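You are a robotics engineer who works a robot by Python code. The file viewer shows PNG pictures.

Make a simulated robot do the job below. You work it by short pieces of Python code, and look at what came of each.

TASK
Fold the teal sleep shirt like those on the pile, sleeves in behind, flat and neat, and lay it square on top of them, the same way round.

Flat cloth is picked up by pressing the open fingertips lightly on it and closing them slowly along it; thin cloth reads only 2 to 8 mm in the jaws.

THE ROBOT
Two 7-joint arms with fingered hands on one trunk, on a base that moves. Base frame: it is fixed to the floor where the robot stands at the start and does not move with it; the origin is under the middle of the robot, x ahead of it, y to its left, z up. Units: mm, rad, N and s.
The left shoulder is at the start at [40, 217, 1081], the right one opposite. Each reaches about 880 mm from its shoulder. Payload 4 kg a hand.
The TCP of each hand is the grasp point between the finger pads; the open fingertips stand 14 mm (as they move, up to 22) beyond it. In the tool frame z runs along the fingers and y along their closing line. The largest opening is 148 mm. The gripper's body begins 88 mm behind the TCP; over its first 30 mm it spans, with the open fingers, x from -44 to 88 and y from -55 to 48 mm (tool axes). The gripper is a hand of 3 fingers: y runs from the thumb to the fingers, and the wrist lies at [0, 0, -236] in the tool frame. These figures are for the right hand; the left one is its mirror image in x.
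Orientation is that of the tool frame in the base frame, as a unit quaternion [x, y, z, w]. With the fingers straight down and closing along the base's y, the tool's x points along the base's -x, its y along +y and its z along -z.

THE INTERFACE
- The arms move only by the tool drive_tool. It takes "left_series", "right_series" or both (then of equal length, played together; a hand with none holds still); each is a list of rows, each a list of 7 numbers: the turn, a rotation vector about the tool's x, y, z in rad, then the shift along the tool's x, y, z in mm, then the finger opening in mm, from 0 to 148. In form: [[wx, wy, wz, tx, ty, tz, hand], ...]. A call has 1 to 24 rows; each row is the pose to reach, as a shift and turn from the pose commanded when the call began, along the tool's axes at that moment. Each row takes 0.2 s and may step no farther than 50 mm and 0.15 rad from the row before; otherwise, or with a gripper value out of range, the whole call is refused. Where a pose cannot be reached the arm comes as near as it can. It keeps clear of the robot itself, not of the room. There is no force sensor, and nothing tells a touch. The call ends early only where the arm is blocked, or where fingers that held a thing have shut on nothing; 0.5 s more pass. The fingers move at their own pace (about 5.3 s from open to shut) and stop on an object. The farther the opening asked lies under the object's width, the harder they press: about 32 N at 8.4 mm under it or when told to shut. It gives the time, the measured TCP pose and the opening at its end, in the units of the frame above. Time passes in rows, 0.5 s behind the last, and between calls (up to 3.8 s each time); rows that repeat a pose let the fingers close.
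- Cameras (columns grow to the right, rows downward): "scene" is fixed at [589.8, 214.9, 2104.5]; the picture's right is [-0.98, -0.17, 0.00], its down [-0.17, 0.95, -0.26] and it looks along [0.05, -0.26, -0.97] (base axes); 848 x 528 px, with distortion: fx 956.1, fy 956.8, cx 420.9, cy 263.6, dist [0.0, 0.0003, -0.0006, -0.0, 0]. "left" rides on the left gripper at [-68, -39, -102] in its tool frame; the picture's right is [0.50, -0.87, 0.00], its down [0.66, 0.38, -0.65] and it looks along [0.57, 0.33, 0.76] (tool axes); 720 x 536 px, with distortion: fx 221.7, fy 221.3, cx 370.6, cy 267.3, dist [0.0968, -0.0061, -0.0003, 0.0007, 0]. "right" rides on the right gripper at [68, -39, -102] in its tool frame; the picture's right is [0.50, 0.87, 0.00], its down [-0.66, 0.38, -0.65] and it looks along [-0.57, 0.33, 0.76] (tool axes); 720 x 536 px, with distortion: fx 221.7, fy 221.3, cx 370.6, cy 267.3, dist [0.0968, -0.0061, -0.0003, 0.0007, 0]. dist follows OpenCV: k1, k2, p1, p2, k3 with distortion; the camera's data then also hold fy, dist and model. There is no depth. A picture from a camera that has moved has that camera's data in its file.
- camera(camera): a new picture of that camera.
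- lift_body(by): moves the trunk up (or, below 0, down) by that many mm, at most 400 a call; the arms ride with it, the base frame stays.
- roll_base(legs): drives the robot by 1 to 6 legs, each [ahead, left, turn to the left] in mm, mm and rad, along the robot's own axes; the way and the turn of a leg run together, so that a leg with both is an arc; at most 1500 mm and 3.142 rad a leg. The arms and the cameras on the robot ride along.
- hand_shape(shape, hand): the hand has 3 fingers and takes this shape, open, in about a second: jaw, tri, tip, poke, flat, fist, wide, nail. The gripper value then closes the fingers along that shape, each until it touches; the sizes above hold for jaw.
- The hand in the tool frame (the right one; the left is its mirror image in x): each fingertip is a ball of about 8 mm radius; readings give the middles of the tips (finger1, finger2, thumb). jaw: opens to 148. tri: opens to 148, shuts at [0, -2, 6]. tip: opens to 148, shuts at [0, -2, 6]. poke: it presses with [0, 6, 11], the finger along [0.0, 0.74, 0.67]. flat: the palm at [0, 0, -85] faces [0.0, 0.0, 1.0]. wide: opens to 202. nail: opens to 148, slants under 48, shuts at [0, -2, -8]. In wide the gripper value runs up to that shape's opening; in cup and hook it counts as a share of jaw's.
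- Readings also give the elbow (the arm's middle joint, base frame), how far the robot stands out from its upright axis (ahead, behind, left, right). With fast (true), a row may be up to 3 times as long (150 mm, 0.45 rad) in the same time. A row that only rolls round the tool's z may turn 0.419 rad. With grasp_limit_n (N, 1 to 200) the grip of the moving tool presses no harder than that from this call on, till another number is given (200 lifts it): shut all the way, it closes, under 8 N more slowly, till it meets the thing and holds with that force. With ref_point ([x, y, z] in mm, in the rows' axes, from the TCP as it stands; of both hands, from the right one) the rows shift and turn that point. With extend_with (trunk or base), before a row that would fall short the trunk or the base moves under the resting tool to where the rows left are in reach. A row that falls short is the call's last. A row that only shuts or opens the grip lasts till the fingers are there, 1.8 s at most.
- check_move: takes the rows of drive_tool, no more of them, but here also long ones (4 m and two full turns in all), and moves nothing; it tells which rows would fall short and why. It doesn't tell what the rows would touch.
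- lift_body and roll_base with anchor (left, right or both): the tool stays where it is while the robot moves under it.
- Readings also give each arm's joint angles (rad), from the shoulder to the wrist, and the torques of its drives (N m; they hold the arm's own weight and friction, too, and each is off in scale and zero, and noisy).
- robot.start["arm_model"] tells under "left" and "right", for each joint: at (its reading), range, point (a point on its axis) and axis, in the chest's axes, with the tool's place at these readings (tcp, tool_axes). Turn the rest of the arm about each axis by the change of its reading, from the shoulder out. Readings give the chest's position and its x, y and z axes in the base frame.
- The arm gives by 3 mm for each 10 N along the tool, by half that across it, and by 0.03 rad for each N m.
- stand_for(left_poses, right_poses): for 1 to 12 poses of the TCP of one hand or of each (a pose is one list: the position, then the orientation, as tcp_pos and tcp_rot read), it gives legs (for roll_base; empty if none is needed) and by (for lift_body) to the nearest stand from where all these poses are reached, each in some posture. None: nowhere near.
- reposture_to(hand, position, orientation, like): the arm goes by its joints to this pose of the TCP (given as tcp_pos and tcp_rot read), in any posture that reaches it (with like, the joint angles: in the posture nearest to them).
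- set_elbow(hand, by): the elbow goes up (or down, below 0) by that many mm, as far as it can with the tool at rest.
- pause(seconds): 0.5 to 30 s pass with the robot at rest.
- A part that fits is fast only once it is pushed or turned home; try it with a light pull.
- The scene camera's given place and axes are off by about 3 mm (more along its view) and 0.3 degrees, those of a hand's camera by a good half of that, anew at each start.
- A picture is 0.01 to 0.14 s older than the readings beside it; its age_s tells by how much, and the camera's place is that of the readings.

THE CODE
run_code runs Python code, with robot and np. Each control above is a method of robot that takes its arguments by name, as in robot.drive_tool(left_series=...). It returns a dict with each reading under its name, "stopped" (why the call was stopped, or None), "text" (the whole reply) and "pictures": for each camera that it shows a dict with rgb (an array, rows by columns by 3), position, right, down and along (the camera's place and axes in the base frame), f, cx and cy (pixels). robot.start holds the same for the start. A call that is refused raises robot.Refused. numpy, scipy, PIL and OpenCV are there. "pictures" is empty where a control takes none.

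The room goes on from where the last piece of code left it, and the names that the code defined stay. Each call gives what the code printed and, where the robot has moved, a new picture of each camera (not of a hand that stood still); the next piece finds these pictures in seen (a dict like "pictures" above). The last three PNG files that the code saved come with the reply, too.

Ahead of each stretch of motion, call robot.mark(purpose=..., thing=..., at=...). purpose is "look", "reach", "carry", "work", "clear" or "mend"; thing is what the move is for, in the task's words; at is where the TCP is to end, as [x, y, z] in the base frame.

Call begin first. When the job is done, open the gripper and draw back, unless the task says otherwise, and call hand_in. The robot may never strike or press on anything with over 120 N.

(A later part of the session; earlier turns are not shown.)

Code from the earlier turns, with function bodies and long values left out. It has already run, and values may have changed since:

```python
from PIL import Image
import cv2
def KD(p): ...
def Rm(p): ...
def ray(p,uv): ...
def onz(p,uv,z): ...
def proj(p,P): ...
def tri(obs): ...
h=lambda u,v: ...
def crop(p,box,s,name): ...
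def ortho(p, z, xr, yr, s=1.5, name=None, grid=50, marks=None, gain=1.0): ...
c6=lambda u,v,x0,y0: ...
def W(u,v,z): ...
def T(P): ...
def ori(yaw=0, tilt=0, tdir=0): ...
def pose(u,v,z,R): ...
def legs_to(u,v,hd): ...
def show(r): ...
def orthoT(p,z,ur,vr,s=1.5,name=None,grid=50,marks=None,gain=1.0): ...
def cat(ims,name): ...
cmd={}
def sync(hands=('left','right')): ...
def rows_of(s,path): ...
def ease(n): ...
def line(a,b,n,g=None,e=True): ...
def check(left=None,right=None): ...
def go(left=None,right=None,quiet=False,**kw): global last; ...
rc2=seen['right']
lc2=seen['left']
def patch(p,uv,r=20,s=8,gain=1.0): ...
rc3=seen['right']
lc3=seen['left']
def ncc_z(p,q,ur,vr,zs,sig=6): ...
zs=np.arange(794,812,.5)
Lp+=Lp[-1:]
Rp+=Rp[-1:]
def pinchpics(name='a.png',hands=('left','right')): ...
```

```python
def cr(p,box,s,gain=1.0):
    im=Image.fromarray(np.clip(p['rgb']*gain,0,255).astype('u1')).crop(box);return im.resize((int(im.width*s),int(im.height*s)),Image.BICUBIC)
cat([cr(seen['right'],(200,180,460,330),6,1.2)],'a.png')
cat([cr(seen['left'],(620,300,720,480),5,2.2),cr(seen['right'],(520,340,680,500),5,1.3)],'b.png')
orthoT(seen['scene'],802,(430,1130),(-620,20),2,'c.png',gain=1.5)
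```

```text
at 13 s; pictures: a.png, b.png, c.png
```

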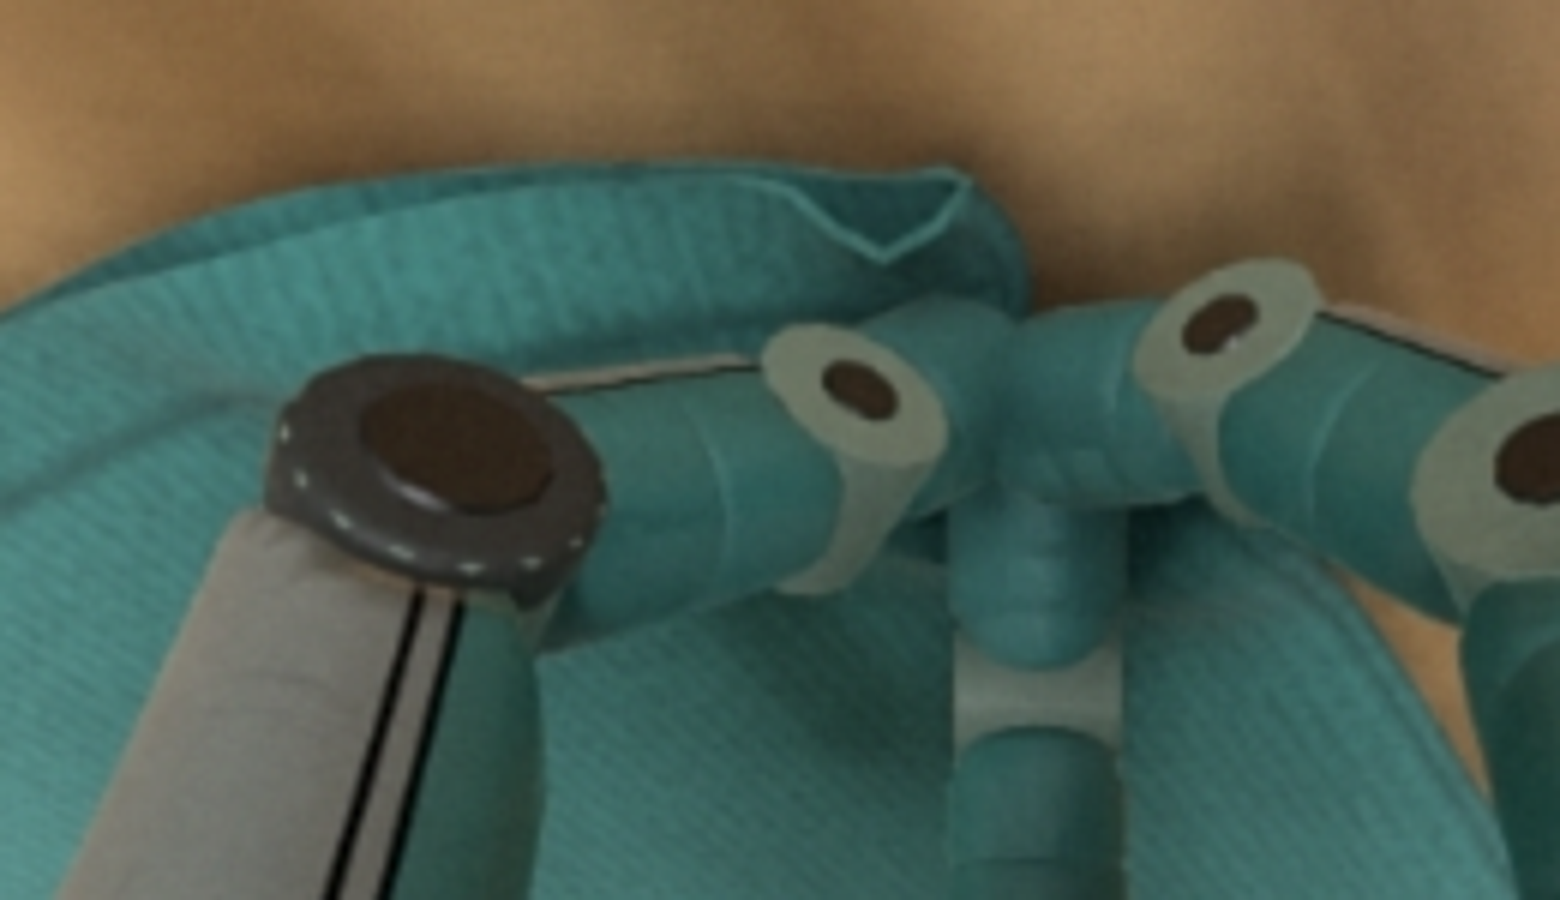

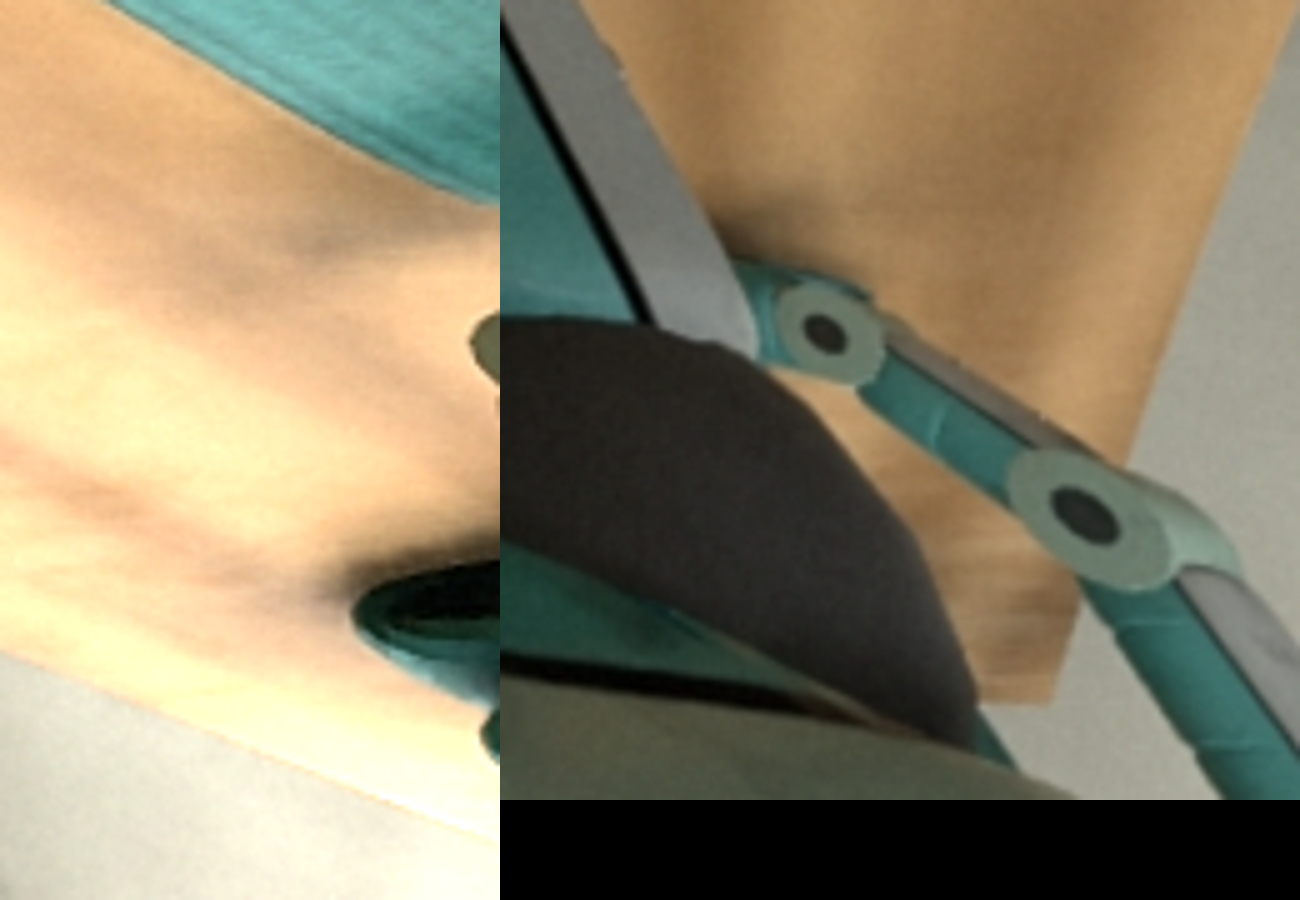

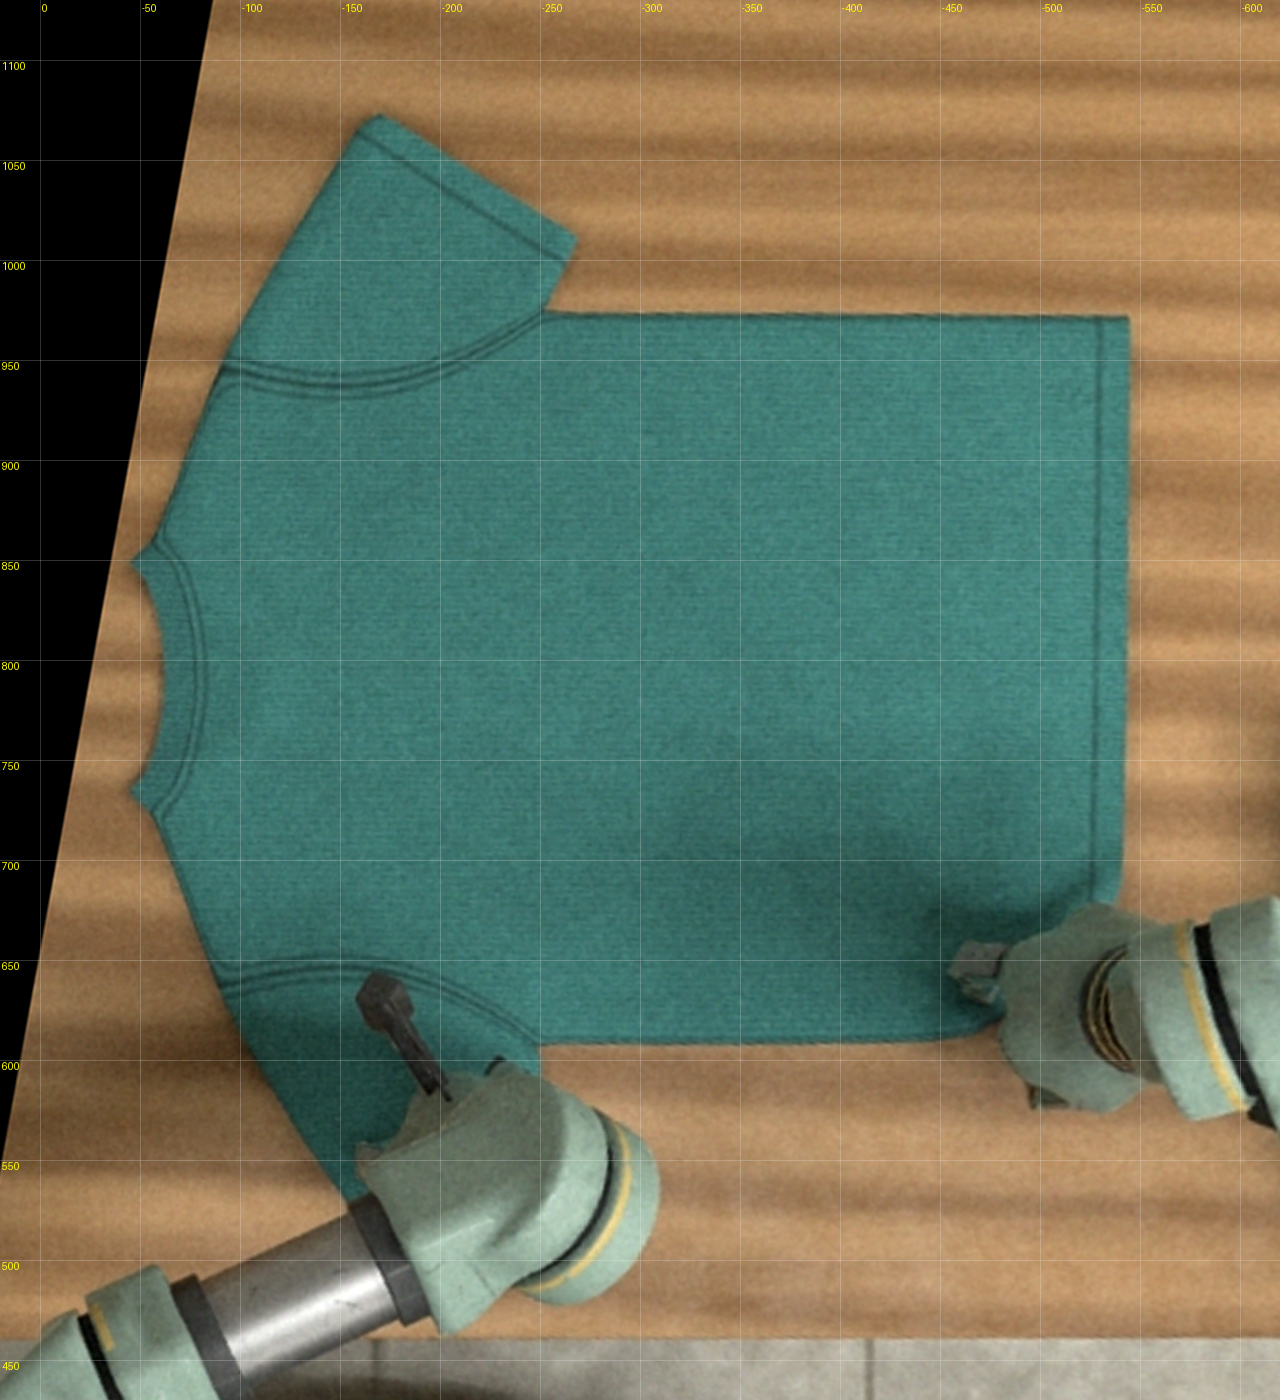

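```python
robot.mark(purpose='work',thing='teal sleep shirt: pull it within reach by its near side',at=list(map(float,W(452,-478,832))))
Lp=line(cmd['left'],((523,-197.6,832),ori(62),0),4);Rp=line(cmd['right'],((597,-478,832),ori(30),0),4)
go(Lp,Rp);pinchpics()
```

```text
stopped stopped in row 4 (left hand): the held thing left the tool; the commanded pose is now the measured one t 14.3 base [  40.6 -345.3] 20.3 chest z 1080.5
left tcp [ 522.4 -196.9  833.1] gap 0.0 tips [[-6.0, 3.9, 6.1], [6.2, 4.2, 7.2], [0.1, -7.3, 7.0]] 
   q [1.484, 0.604, -1.477, 1.841, -2.297, 1.998, 0.077] tq [25.29, -0.48, 9.53, 0.27, 0.22, 0.12, -0.24] elbow [ 395.4   54.2 1057. ]
right tcp [ 595.9 -477.9  833.4] gap 0.0 tips [[7.0, 3.0, 6.2], [-6.2, 3.9, 6.2], [-0.1, -9.3, 7.1]] 
   q [1.56, 0.466, -1.581, 1.487, -2.189, 1.883, 1.468] tq [15.49, -3.04, 4.19, 0.71, -0.08, -0.09, -0.14] elbow [ 419.6 -699.  1077. ]
left meas-cmd [-0.6  0.7  1.1] rot err 0.004
right meas-cmd [-1.1  0.1  1.4] rot err 0.005
t: 14.3
left_tcp_pos: [558.3, -3.4, 833.1]
left_tcp_rot: [-0.657, 0.754, 0.0, 0.001]
left_finger_gap: 0.0
left_shape: jaw
left_fingertips: [[-6.0, 3.9, 6.1], [6.2, 4.2, 7.2], [0.1, -7.3, 7.0]]
left_joint angles: [1.484, 0.604, -1.477, 1.841, -2.297, 1.998, 0.077]
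left_joint torques: [25.29, -0.48, 9.53, 0.27, 0.22, 0.12, -0.24]
left_elbow: [352.0, 188.0, 1057.0]
right_tcp_pos: [724.7, -241.5, 833.4]
right_tcp_rot: [-0.424, 0.906, 0.0, 0.002]
right_finger_gap: 0.0
right_shape: jaw
right_fingertips: [[7.0, 3.0, 6.2], [-6.2, 3.9, 6.2], [-0.1, -9.3, 7.1]]
right_joint angles: [1.56, 0.466, -1.581, 1.487, -2.189, 1.883, 1.468]
right_joint torques: [15.49, -3.04, 4.19, 0.71, -0.08, -0.09, -0.14]
right_elbow: [636.0, -510.0, 1077.0]
left joints allow a turn about the tool's z of: [3.316, -3.316]
right joints allow a turn about the tool's z of: [1.92, -4.538]
trunk travel left (down, up): [-251.0, 255.0]
robot x, y, heading: [157.9, -309.8, 0.354]
stands out: [610.0, 280.0, 460.0, 420.0]
chest position: [161.7, -308.1, 1080.5]
chest axes: [[0.9378, 0.3473, -0.0051], [-0.3473, 0.9378, -0.0002], [0.0047, 0.0019, 1.0]]
stopped in row 4 (left hand): the held thing left the tool; the commanded pose is now the measured one
at 14 s; pictures: scene, right, left, a.png
```

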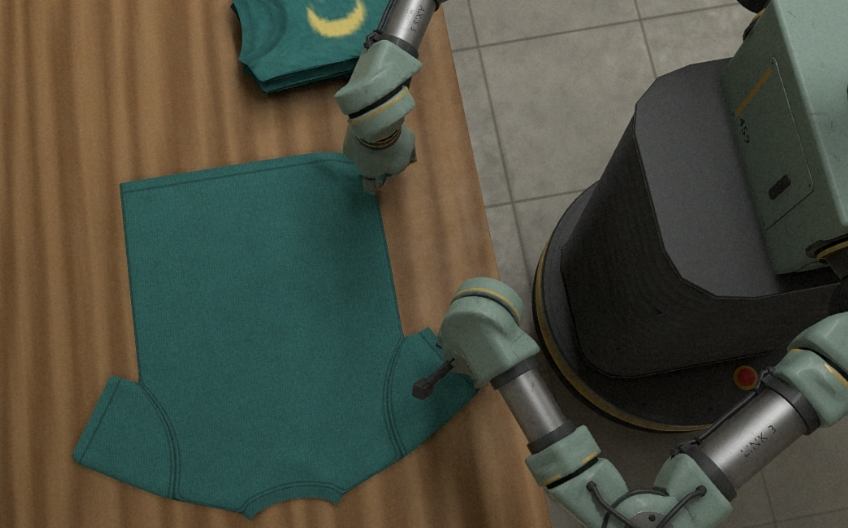

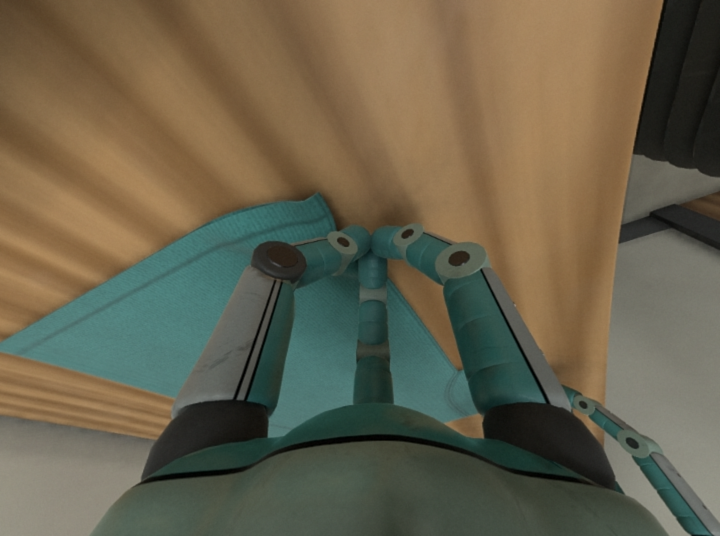

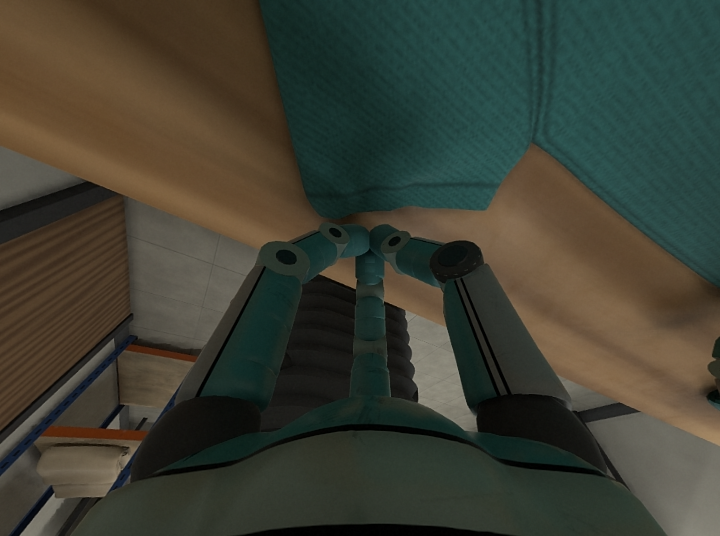

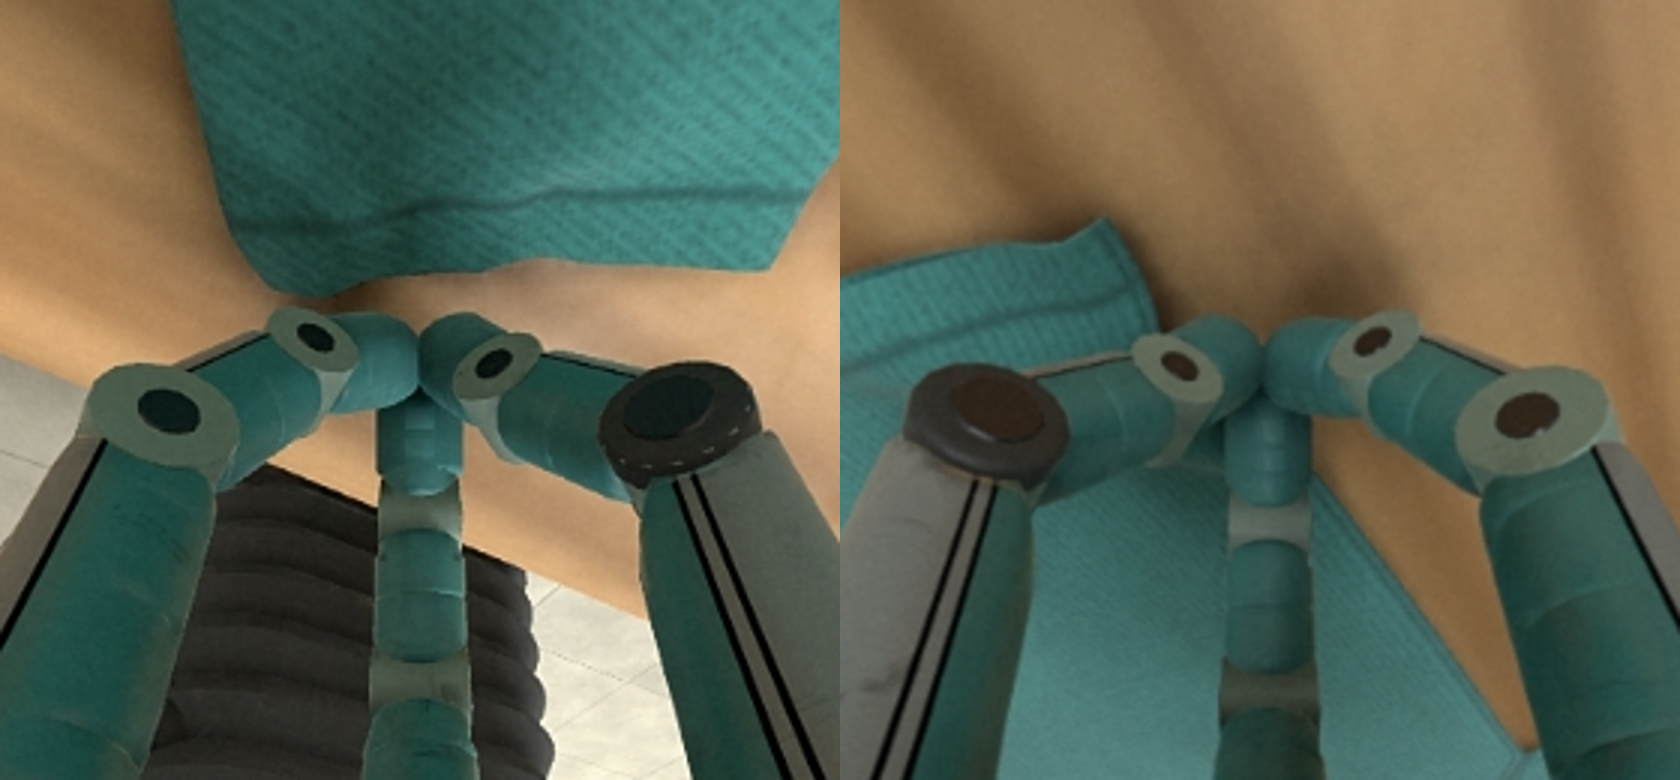

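```python
sync()
cat([orthoT(seen['left'],802,(450,750),(-400,-50),2.4,gain=1.6),orthoT(seen['right'],802,(500,800),(-650,-350),2.4,gain=1.15)],'b.png')
```

```text
at 14 s; pictures: b.png
```

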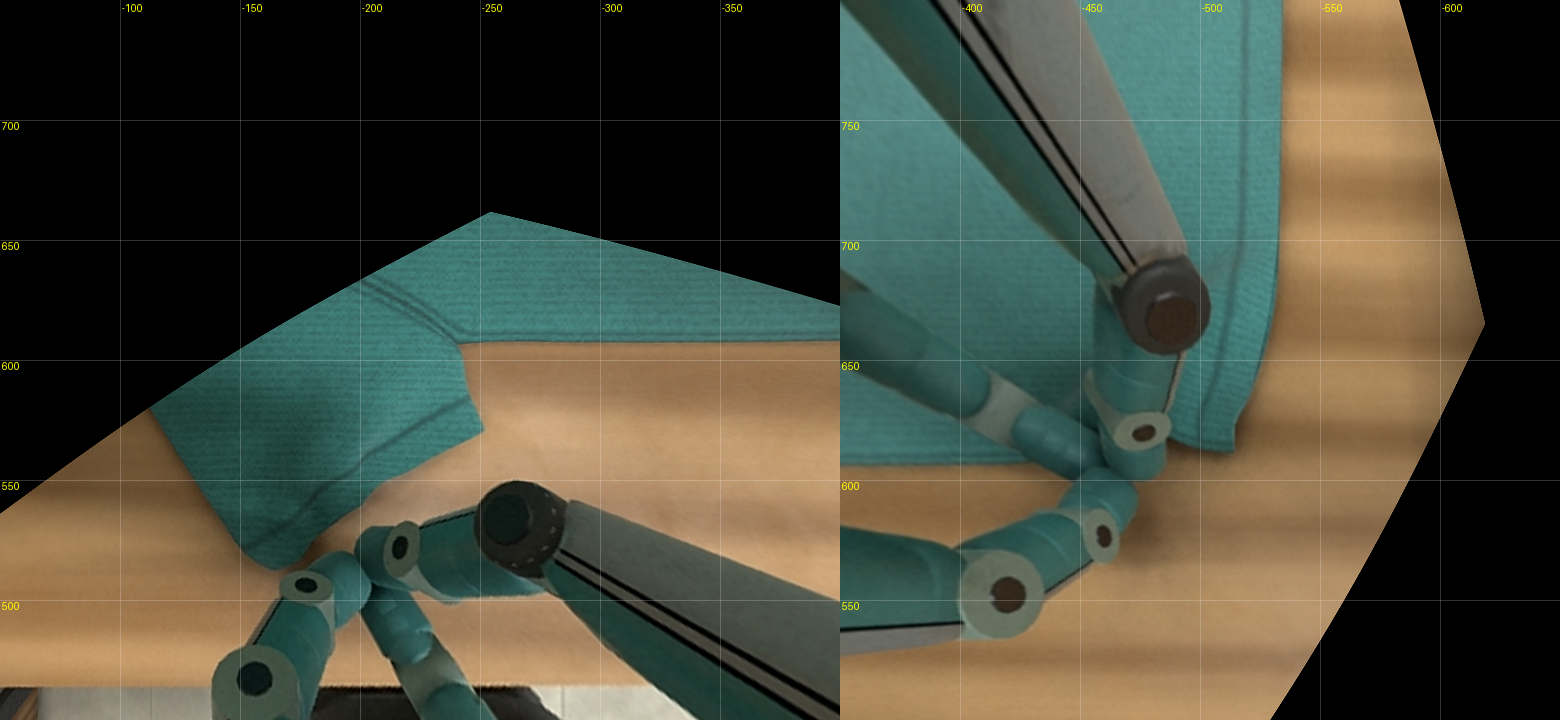

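```python
robot.mark(purpose='mend',thing='near sleeve and near hem corner: pinch anew, wider and gentler',at=list(map(float,W(606,-470,814))))
cmd['left']=(cmd['left'][0],cmd['left'][1],0);cmd['right']=(cmd['right'][0],cmd['right'][1],0)
Lp=line(cmd['left'],((569,-189,842),ori(122),66),13);Lp+=line(Lp[-1],((569,-189,813.5),ori(122),66),4)
Rp=line(cmd['right'],((605,-467,842),ori(30),62),13);Rp+=line(Rp[-1],((605,-467,813.5),ori(30),62),4)
go(Lp,Rp);pinchpics()
```

```text
stopped None t 18.0 base [  40.7 -345.4] 20.3 chest z 1080.6
left tcp [ 569.1 -189.3  816.3] gap 65.2 tips [[-34.7, 20.2, 6.5], [35.1, 20.8, 6.6], [0.6, -41.3, 5.5]] 
   q [1.375, 0.548, -1.347, 1.632, -2.45, 2.091, 0.901] tq [22.46, -0.27, 7.73, 0.68, 0.08, -0.03, -0.22] elbow [ 401.4   36.  1024. ]
right tcp [ 605.1 -466.5  816.2] gap 62.5 tips [[33.5, 18.7, 5.5], [-33.0, 18.5, 5.6], [0.0, -38.5, 6.2]] 
   q [1.529, 0.424, -1.587, 1.426, -2.199, 1.85, 1.464] tq [14.02, -2.31, 3.7, 1.1, -0.19, -0.15, -0.05] elbow [ 423.8 -684.6 1067. ]
left meas-cmd [ 0.1 -0.3  2.8] rot err 0.004
right meas-cmd [0.1 0.5 2.7] rot err 0.006
at 18 s; pictures: scene, right, left, a.png
```

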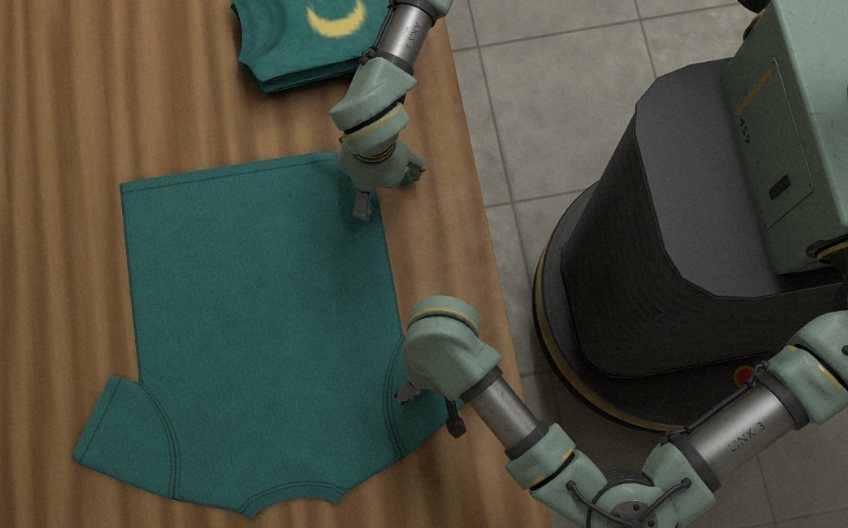

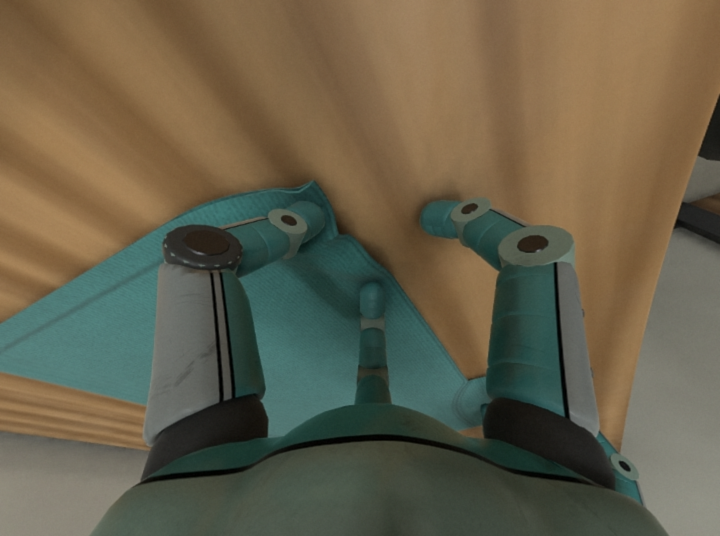

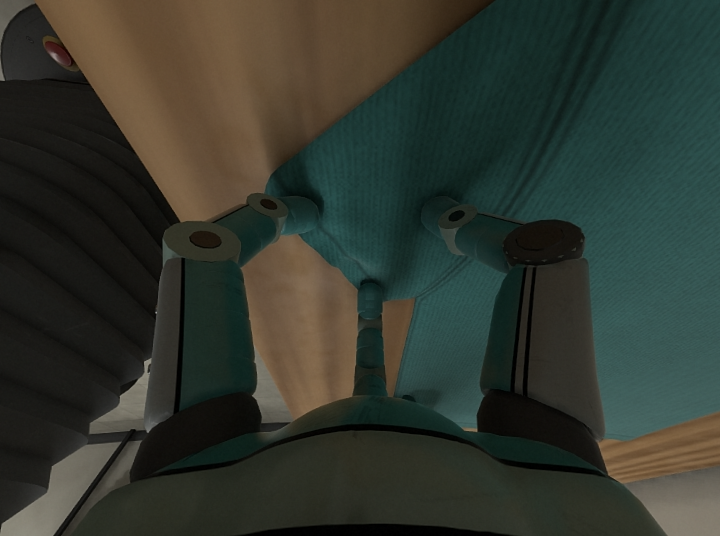

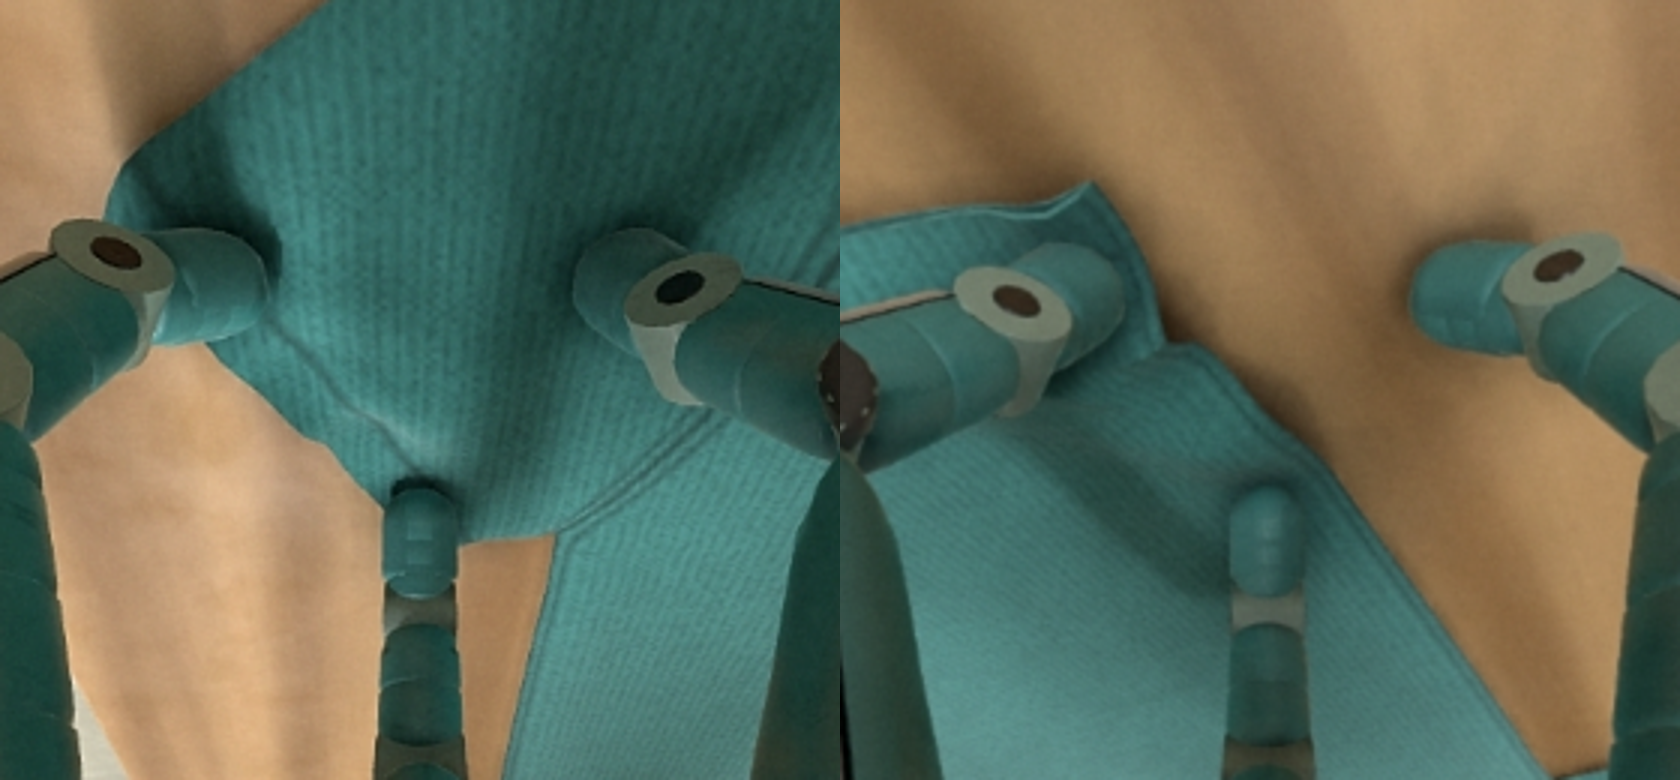

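```python
Lp=line(cmd['left'],((569,-189,813),ori(122),28),9,e=False);Rp=line(cmd['right'],((611,-462,813),ori(30),28),9,e=False)
Lp+=Lp[-1:];Rp+=Rp[-1:]
go(Lp,Rp,grasp_limit_n=6);pinchpics()
```

```text
stopped None t 22.2 base [  40.6 -345.4] 20.3 chest z 1080.4
left tcp [ 568.5 -189.   814.6] gap 25.4 tips [[-12.6, 6.8, 3.7], [14.6, 8.2, 4.6], [0.2, -17.5, 4.0]] 
   q [1.372, 0.548, -1.347, 1.634, -2.452, 2.087, 0.902] tq [24.51, 0.21, 7.96, 0.62, 0.25, 0.21, -0.29] elbow [ 400.8   37.3 1023. ]
right tcp [ 610.7 -461.9  814.7] gap 26.1 tips [[15.0, 9.6, 5.2], [-14.5, 8.3, 4.6], [-0.2, -16.8, 3.7]] 
   q [1.529, 0.401, -1.588, 1.386, -2.196, 1.848, 1.45] tq [14.42, -3.42, 3.29, 0.67, -0.27, -0.22, -0.13] elbow [ 426.9 -676.1 1066. ]
left meas-cmd [-0.5  0.   1.6] rot err 0.005
right meas-cmd [-0.3  0.1  1.7] rot err 0.005
at 22 s; pictures: scene, right, left, a.png
```

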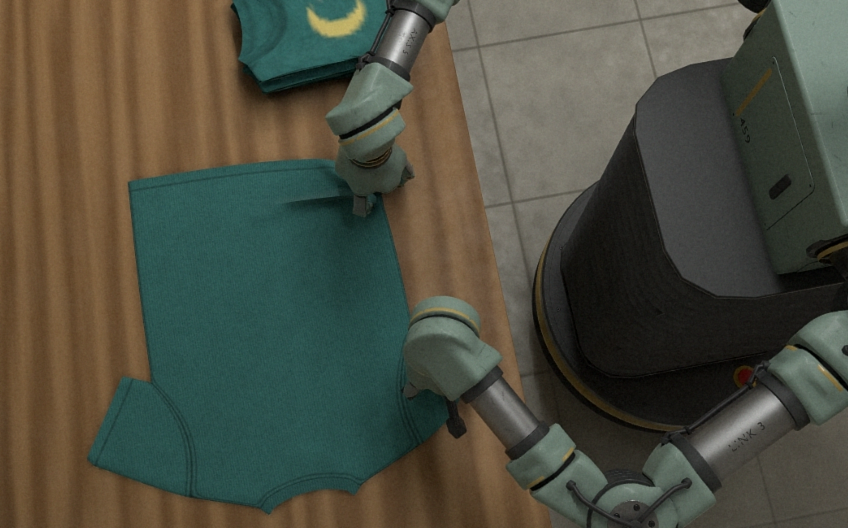

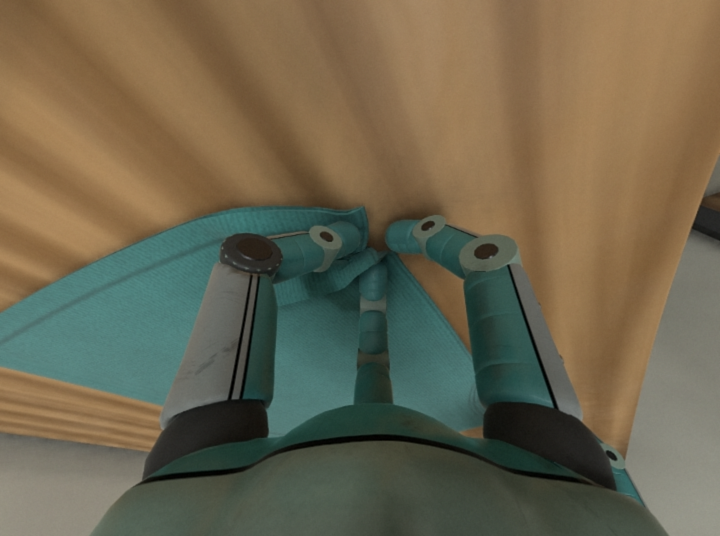

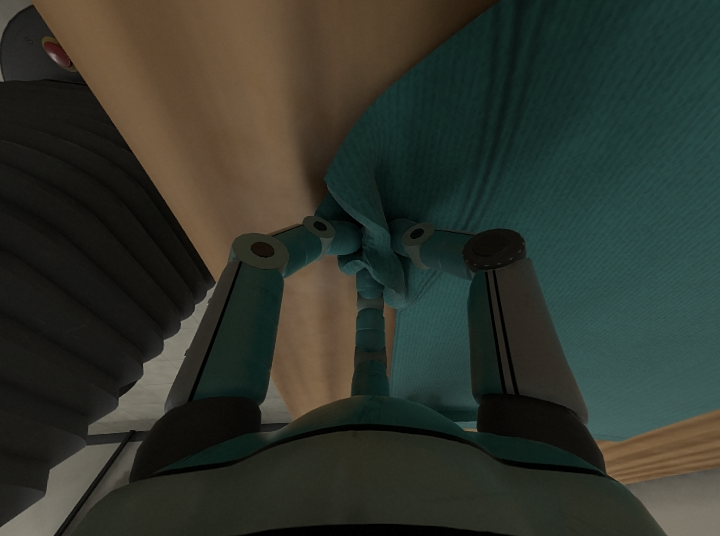

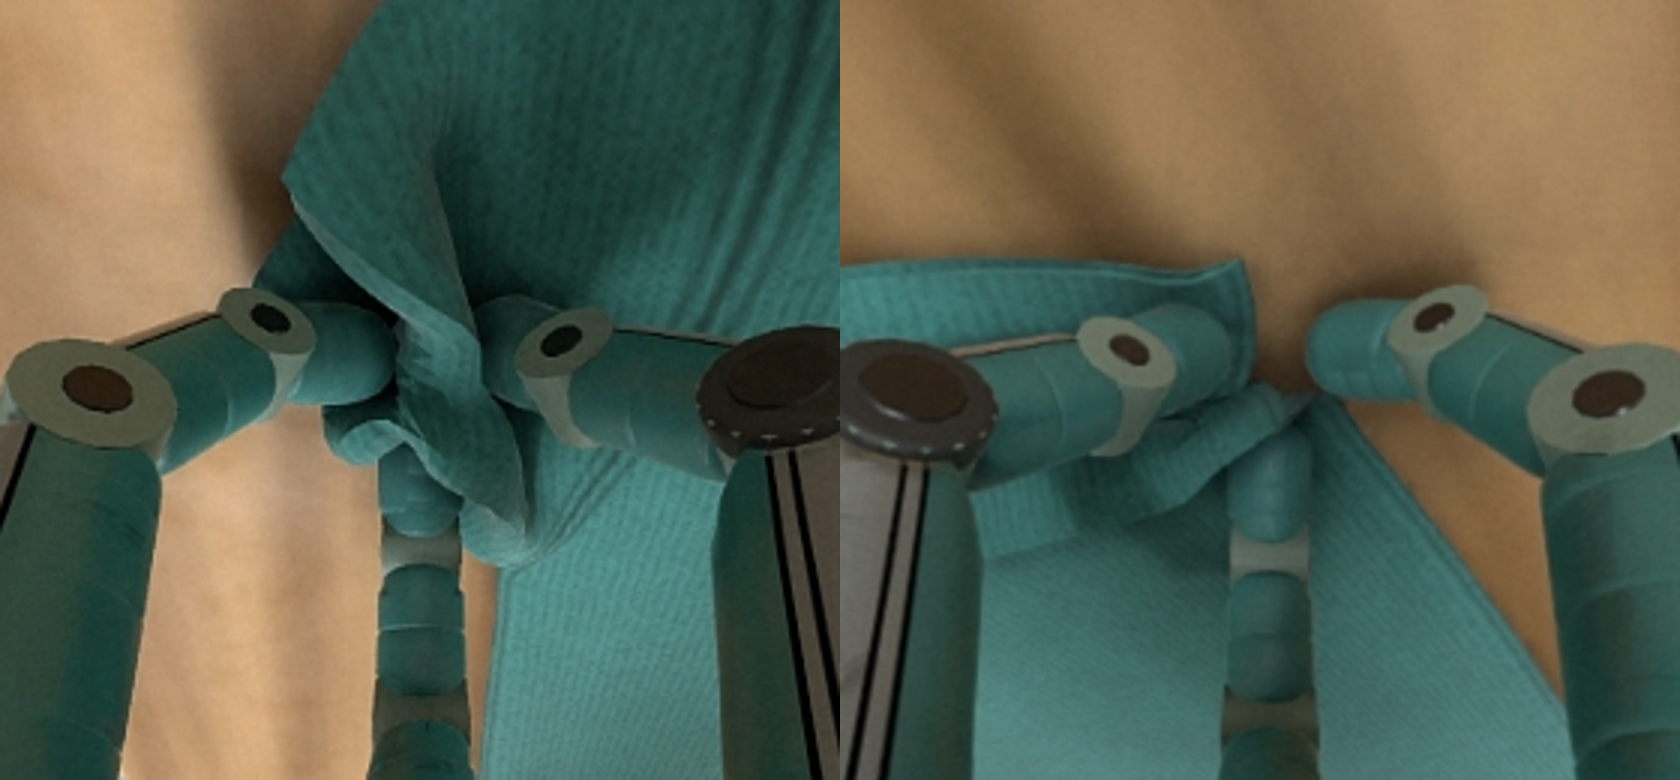

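```python
Lp=line(cmd['left'],((569,-189,811),ori(122),0),6,e=False);Rp=line(cmd['right'],((615,-459,811),ori(30),0),6,e=False)
Lp+=Lp[-1:];Rp+=Rp[-1:]
go(Lp,Rp,grasp_limit_n=6);pinchpics()
```

```text
stopped None t 24.0 base [  40.6 -345.4] 20.3 chest z 1080.4
left tcp [ 568.9 -189.2  814.2] gap 17.5 tips [[-9.2, 5.0, 3.6], [10.5, 5.2, 4.2], [0.3, -13.1, 3.4]] 
   q [1.37, 0.548, -1.347, 1.632, -2.454, 2.084, 0.902] tq [21.07, 0.01, 6.86, 0.58, 0.4, 0.23, -0.26] elbow [ 400.5   36.3 1023. ]
right tcp [ 614.5 -459.2  814. ] gap 17.6 tips [[9.4, 4.7, 3.2], [-9.9, 7.7, 3.0], [0.0, -12.1, 3.2]] 
   q [1.527, 0.386, -1.59, 1.36, -2.194, 1.845, 1.44] tq [13.27, -3.84, 2.95, 0.86, -0.16, -0.36, -0.09] elbow [ 428.7 -671.4 1066. ]
left meas-cmd [-0.1 -0.2  3.2] rot err 0.007
right meas-cmd [-0.5 -0.2  3. ] rot err 0.005
at 24 s; pictures: scene, right, left, a.png
```

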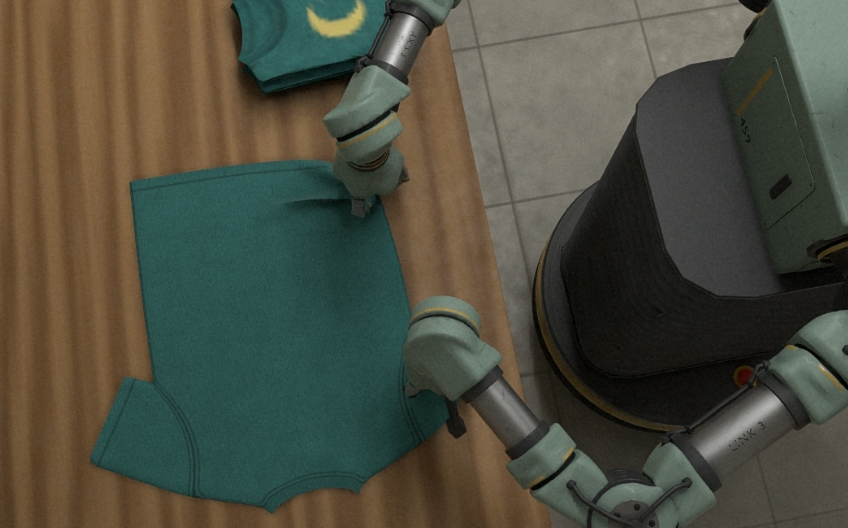

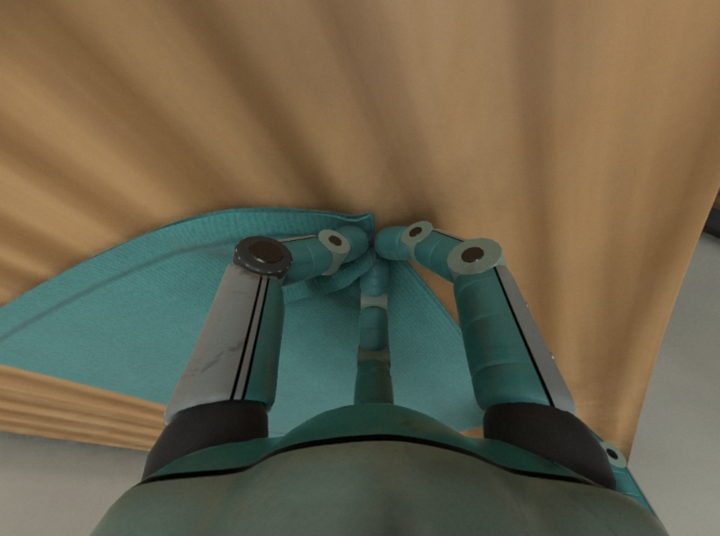

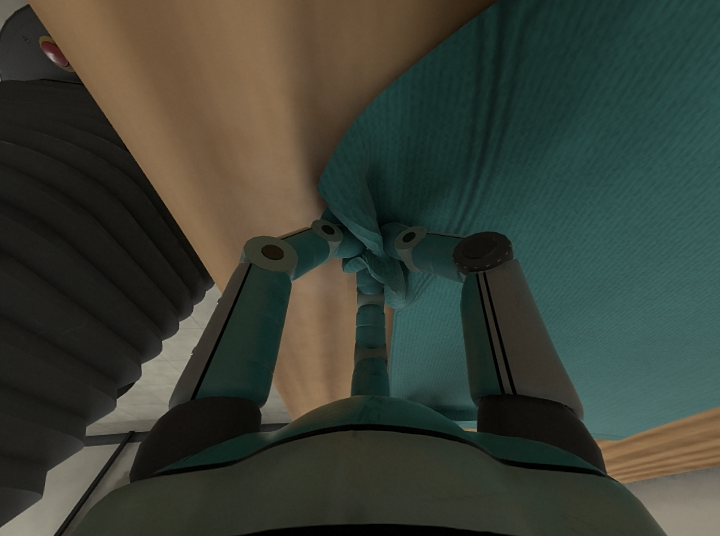

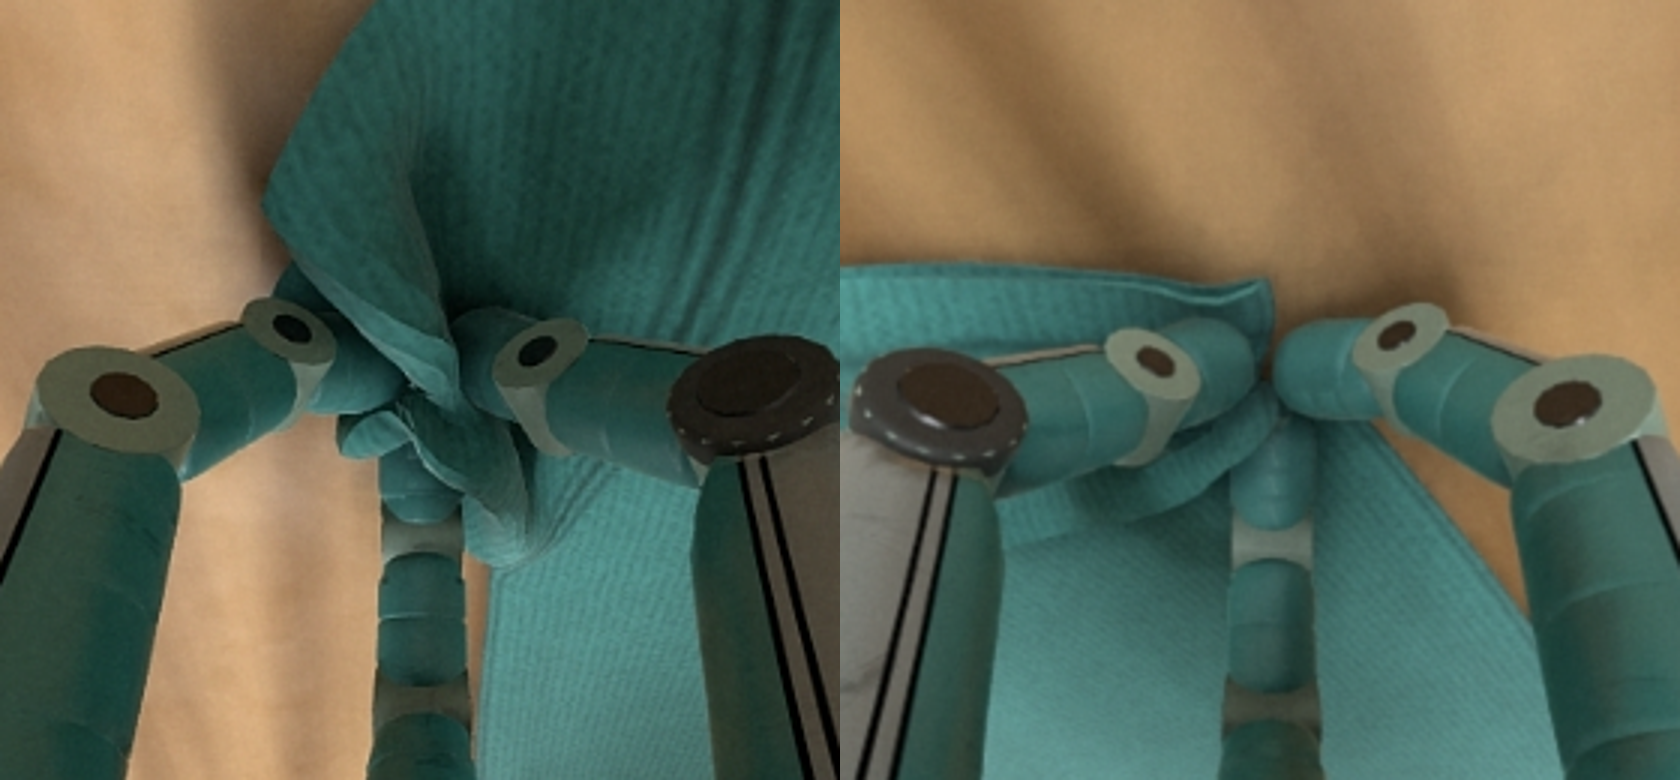

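```python
robot.mark(purpose='work',thing='teal sleep shirt: pull it within reach by its near side',at=list(map(float,W(455,-459,832))))
Lp=line(cmd['left'],((569,-189,816),ori(122),0),4,e=False);Rp=line(cmd['right'],((615,-459,816),ori(30),0),4,e=False)
Lp+=line(Lp[-1],((539,-189,832),ori(122),0),5);Rp+=line(Rp[-1],((585,-459,832),ori(30),0),5)
go(Lp,Rp);pinchpics()
```

```text
stopped None t 26.5 base [  40.6 -345.3] 20.3 chest z 1080.8
left tcp [ 539.2 -189.3  832.4] gap 16.0 tips [[-9.0, 5.0, 4.2], [10.5, 5.2, 4.2], [0.3, -13.1, 3.4]] 
   q [1.377, 0.588, -1.318, 1.775, -2.463, 2.161, 0.958] tq [25.84, 0.75, 9.24, 0.87, 0.25, 0.23, -0.28] elbow [ 394.9   50.1 1027. ]
right tcp [ 584.9 -458.7  832.5] gap 16.9 tips [[8.1, 4.6, 3.8], [-9.5, 7.3, 4.6], [0.0, -13.1, 4.3]] 
   q [1.555, 0.442, -1.576, 1.525, -2.197, 1.887, 1.531] tq [15.56, -2.39, 4.49, 1.13, -0.11, -0.02, -0.07] elbow [ 422.7 -690.5 1076. ]
left meas-cmd [ 0.2 -0.3  0.4] rot err 0.004
right meas-cmd [-0.1  0.3  0.5] rot err 0.004
at 26 s; pictures: scene, right, left, a.png
```

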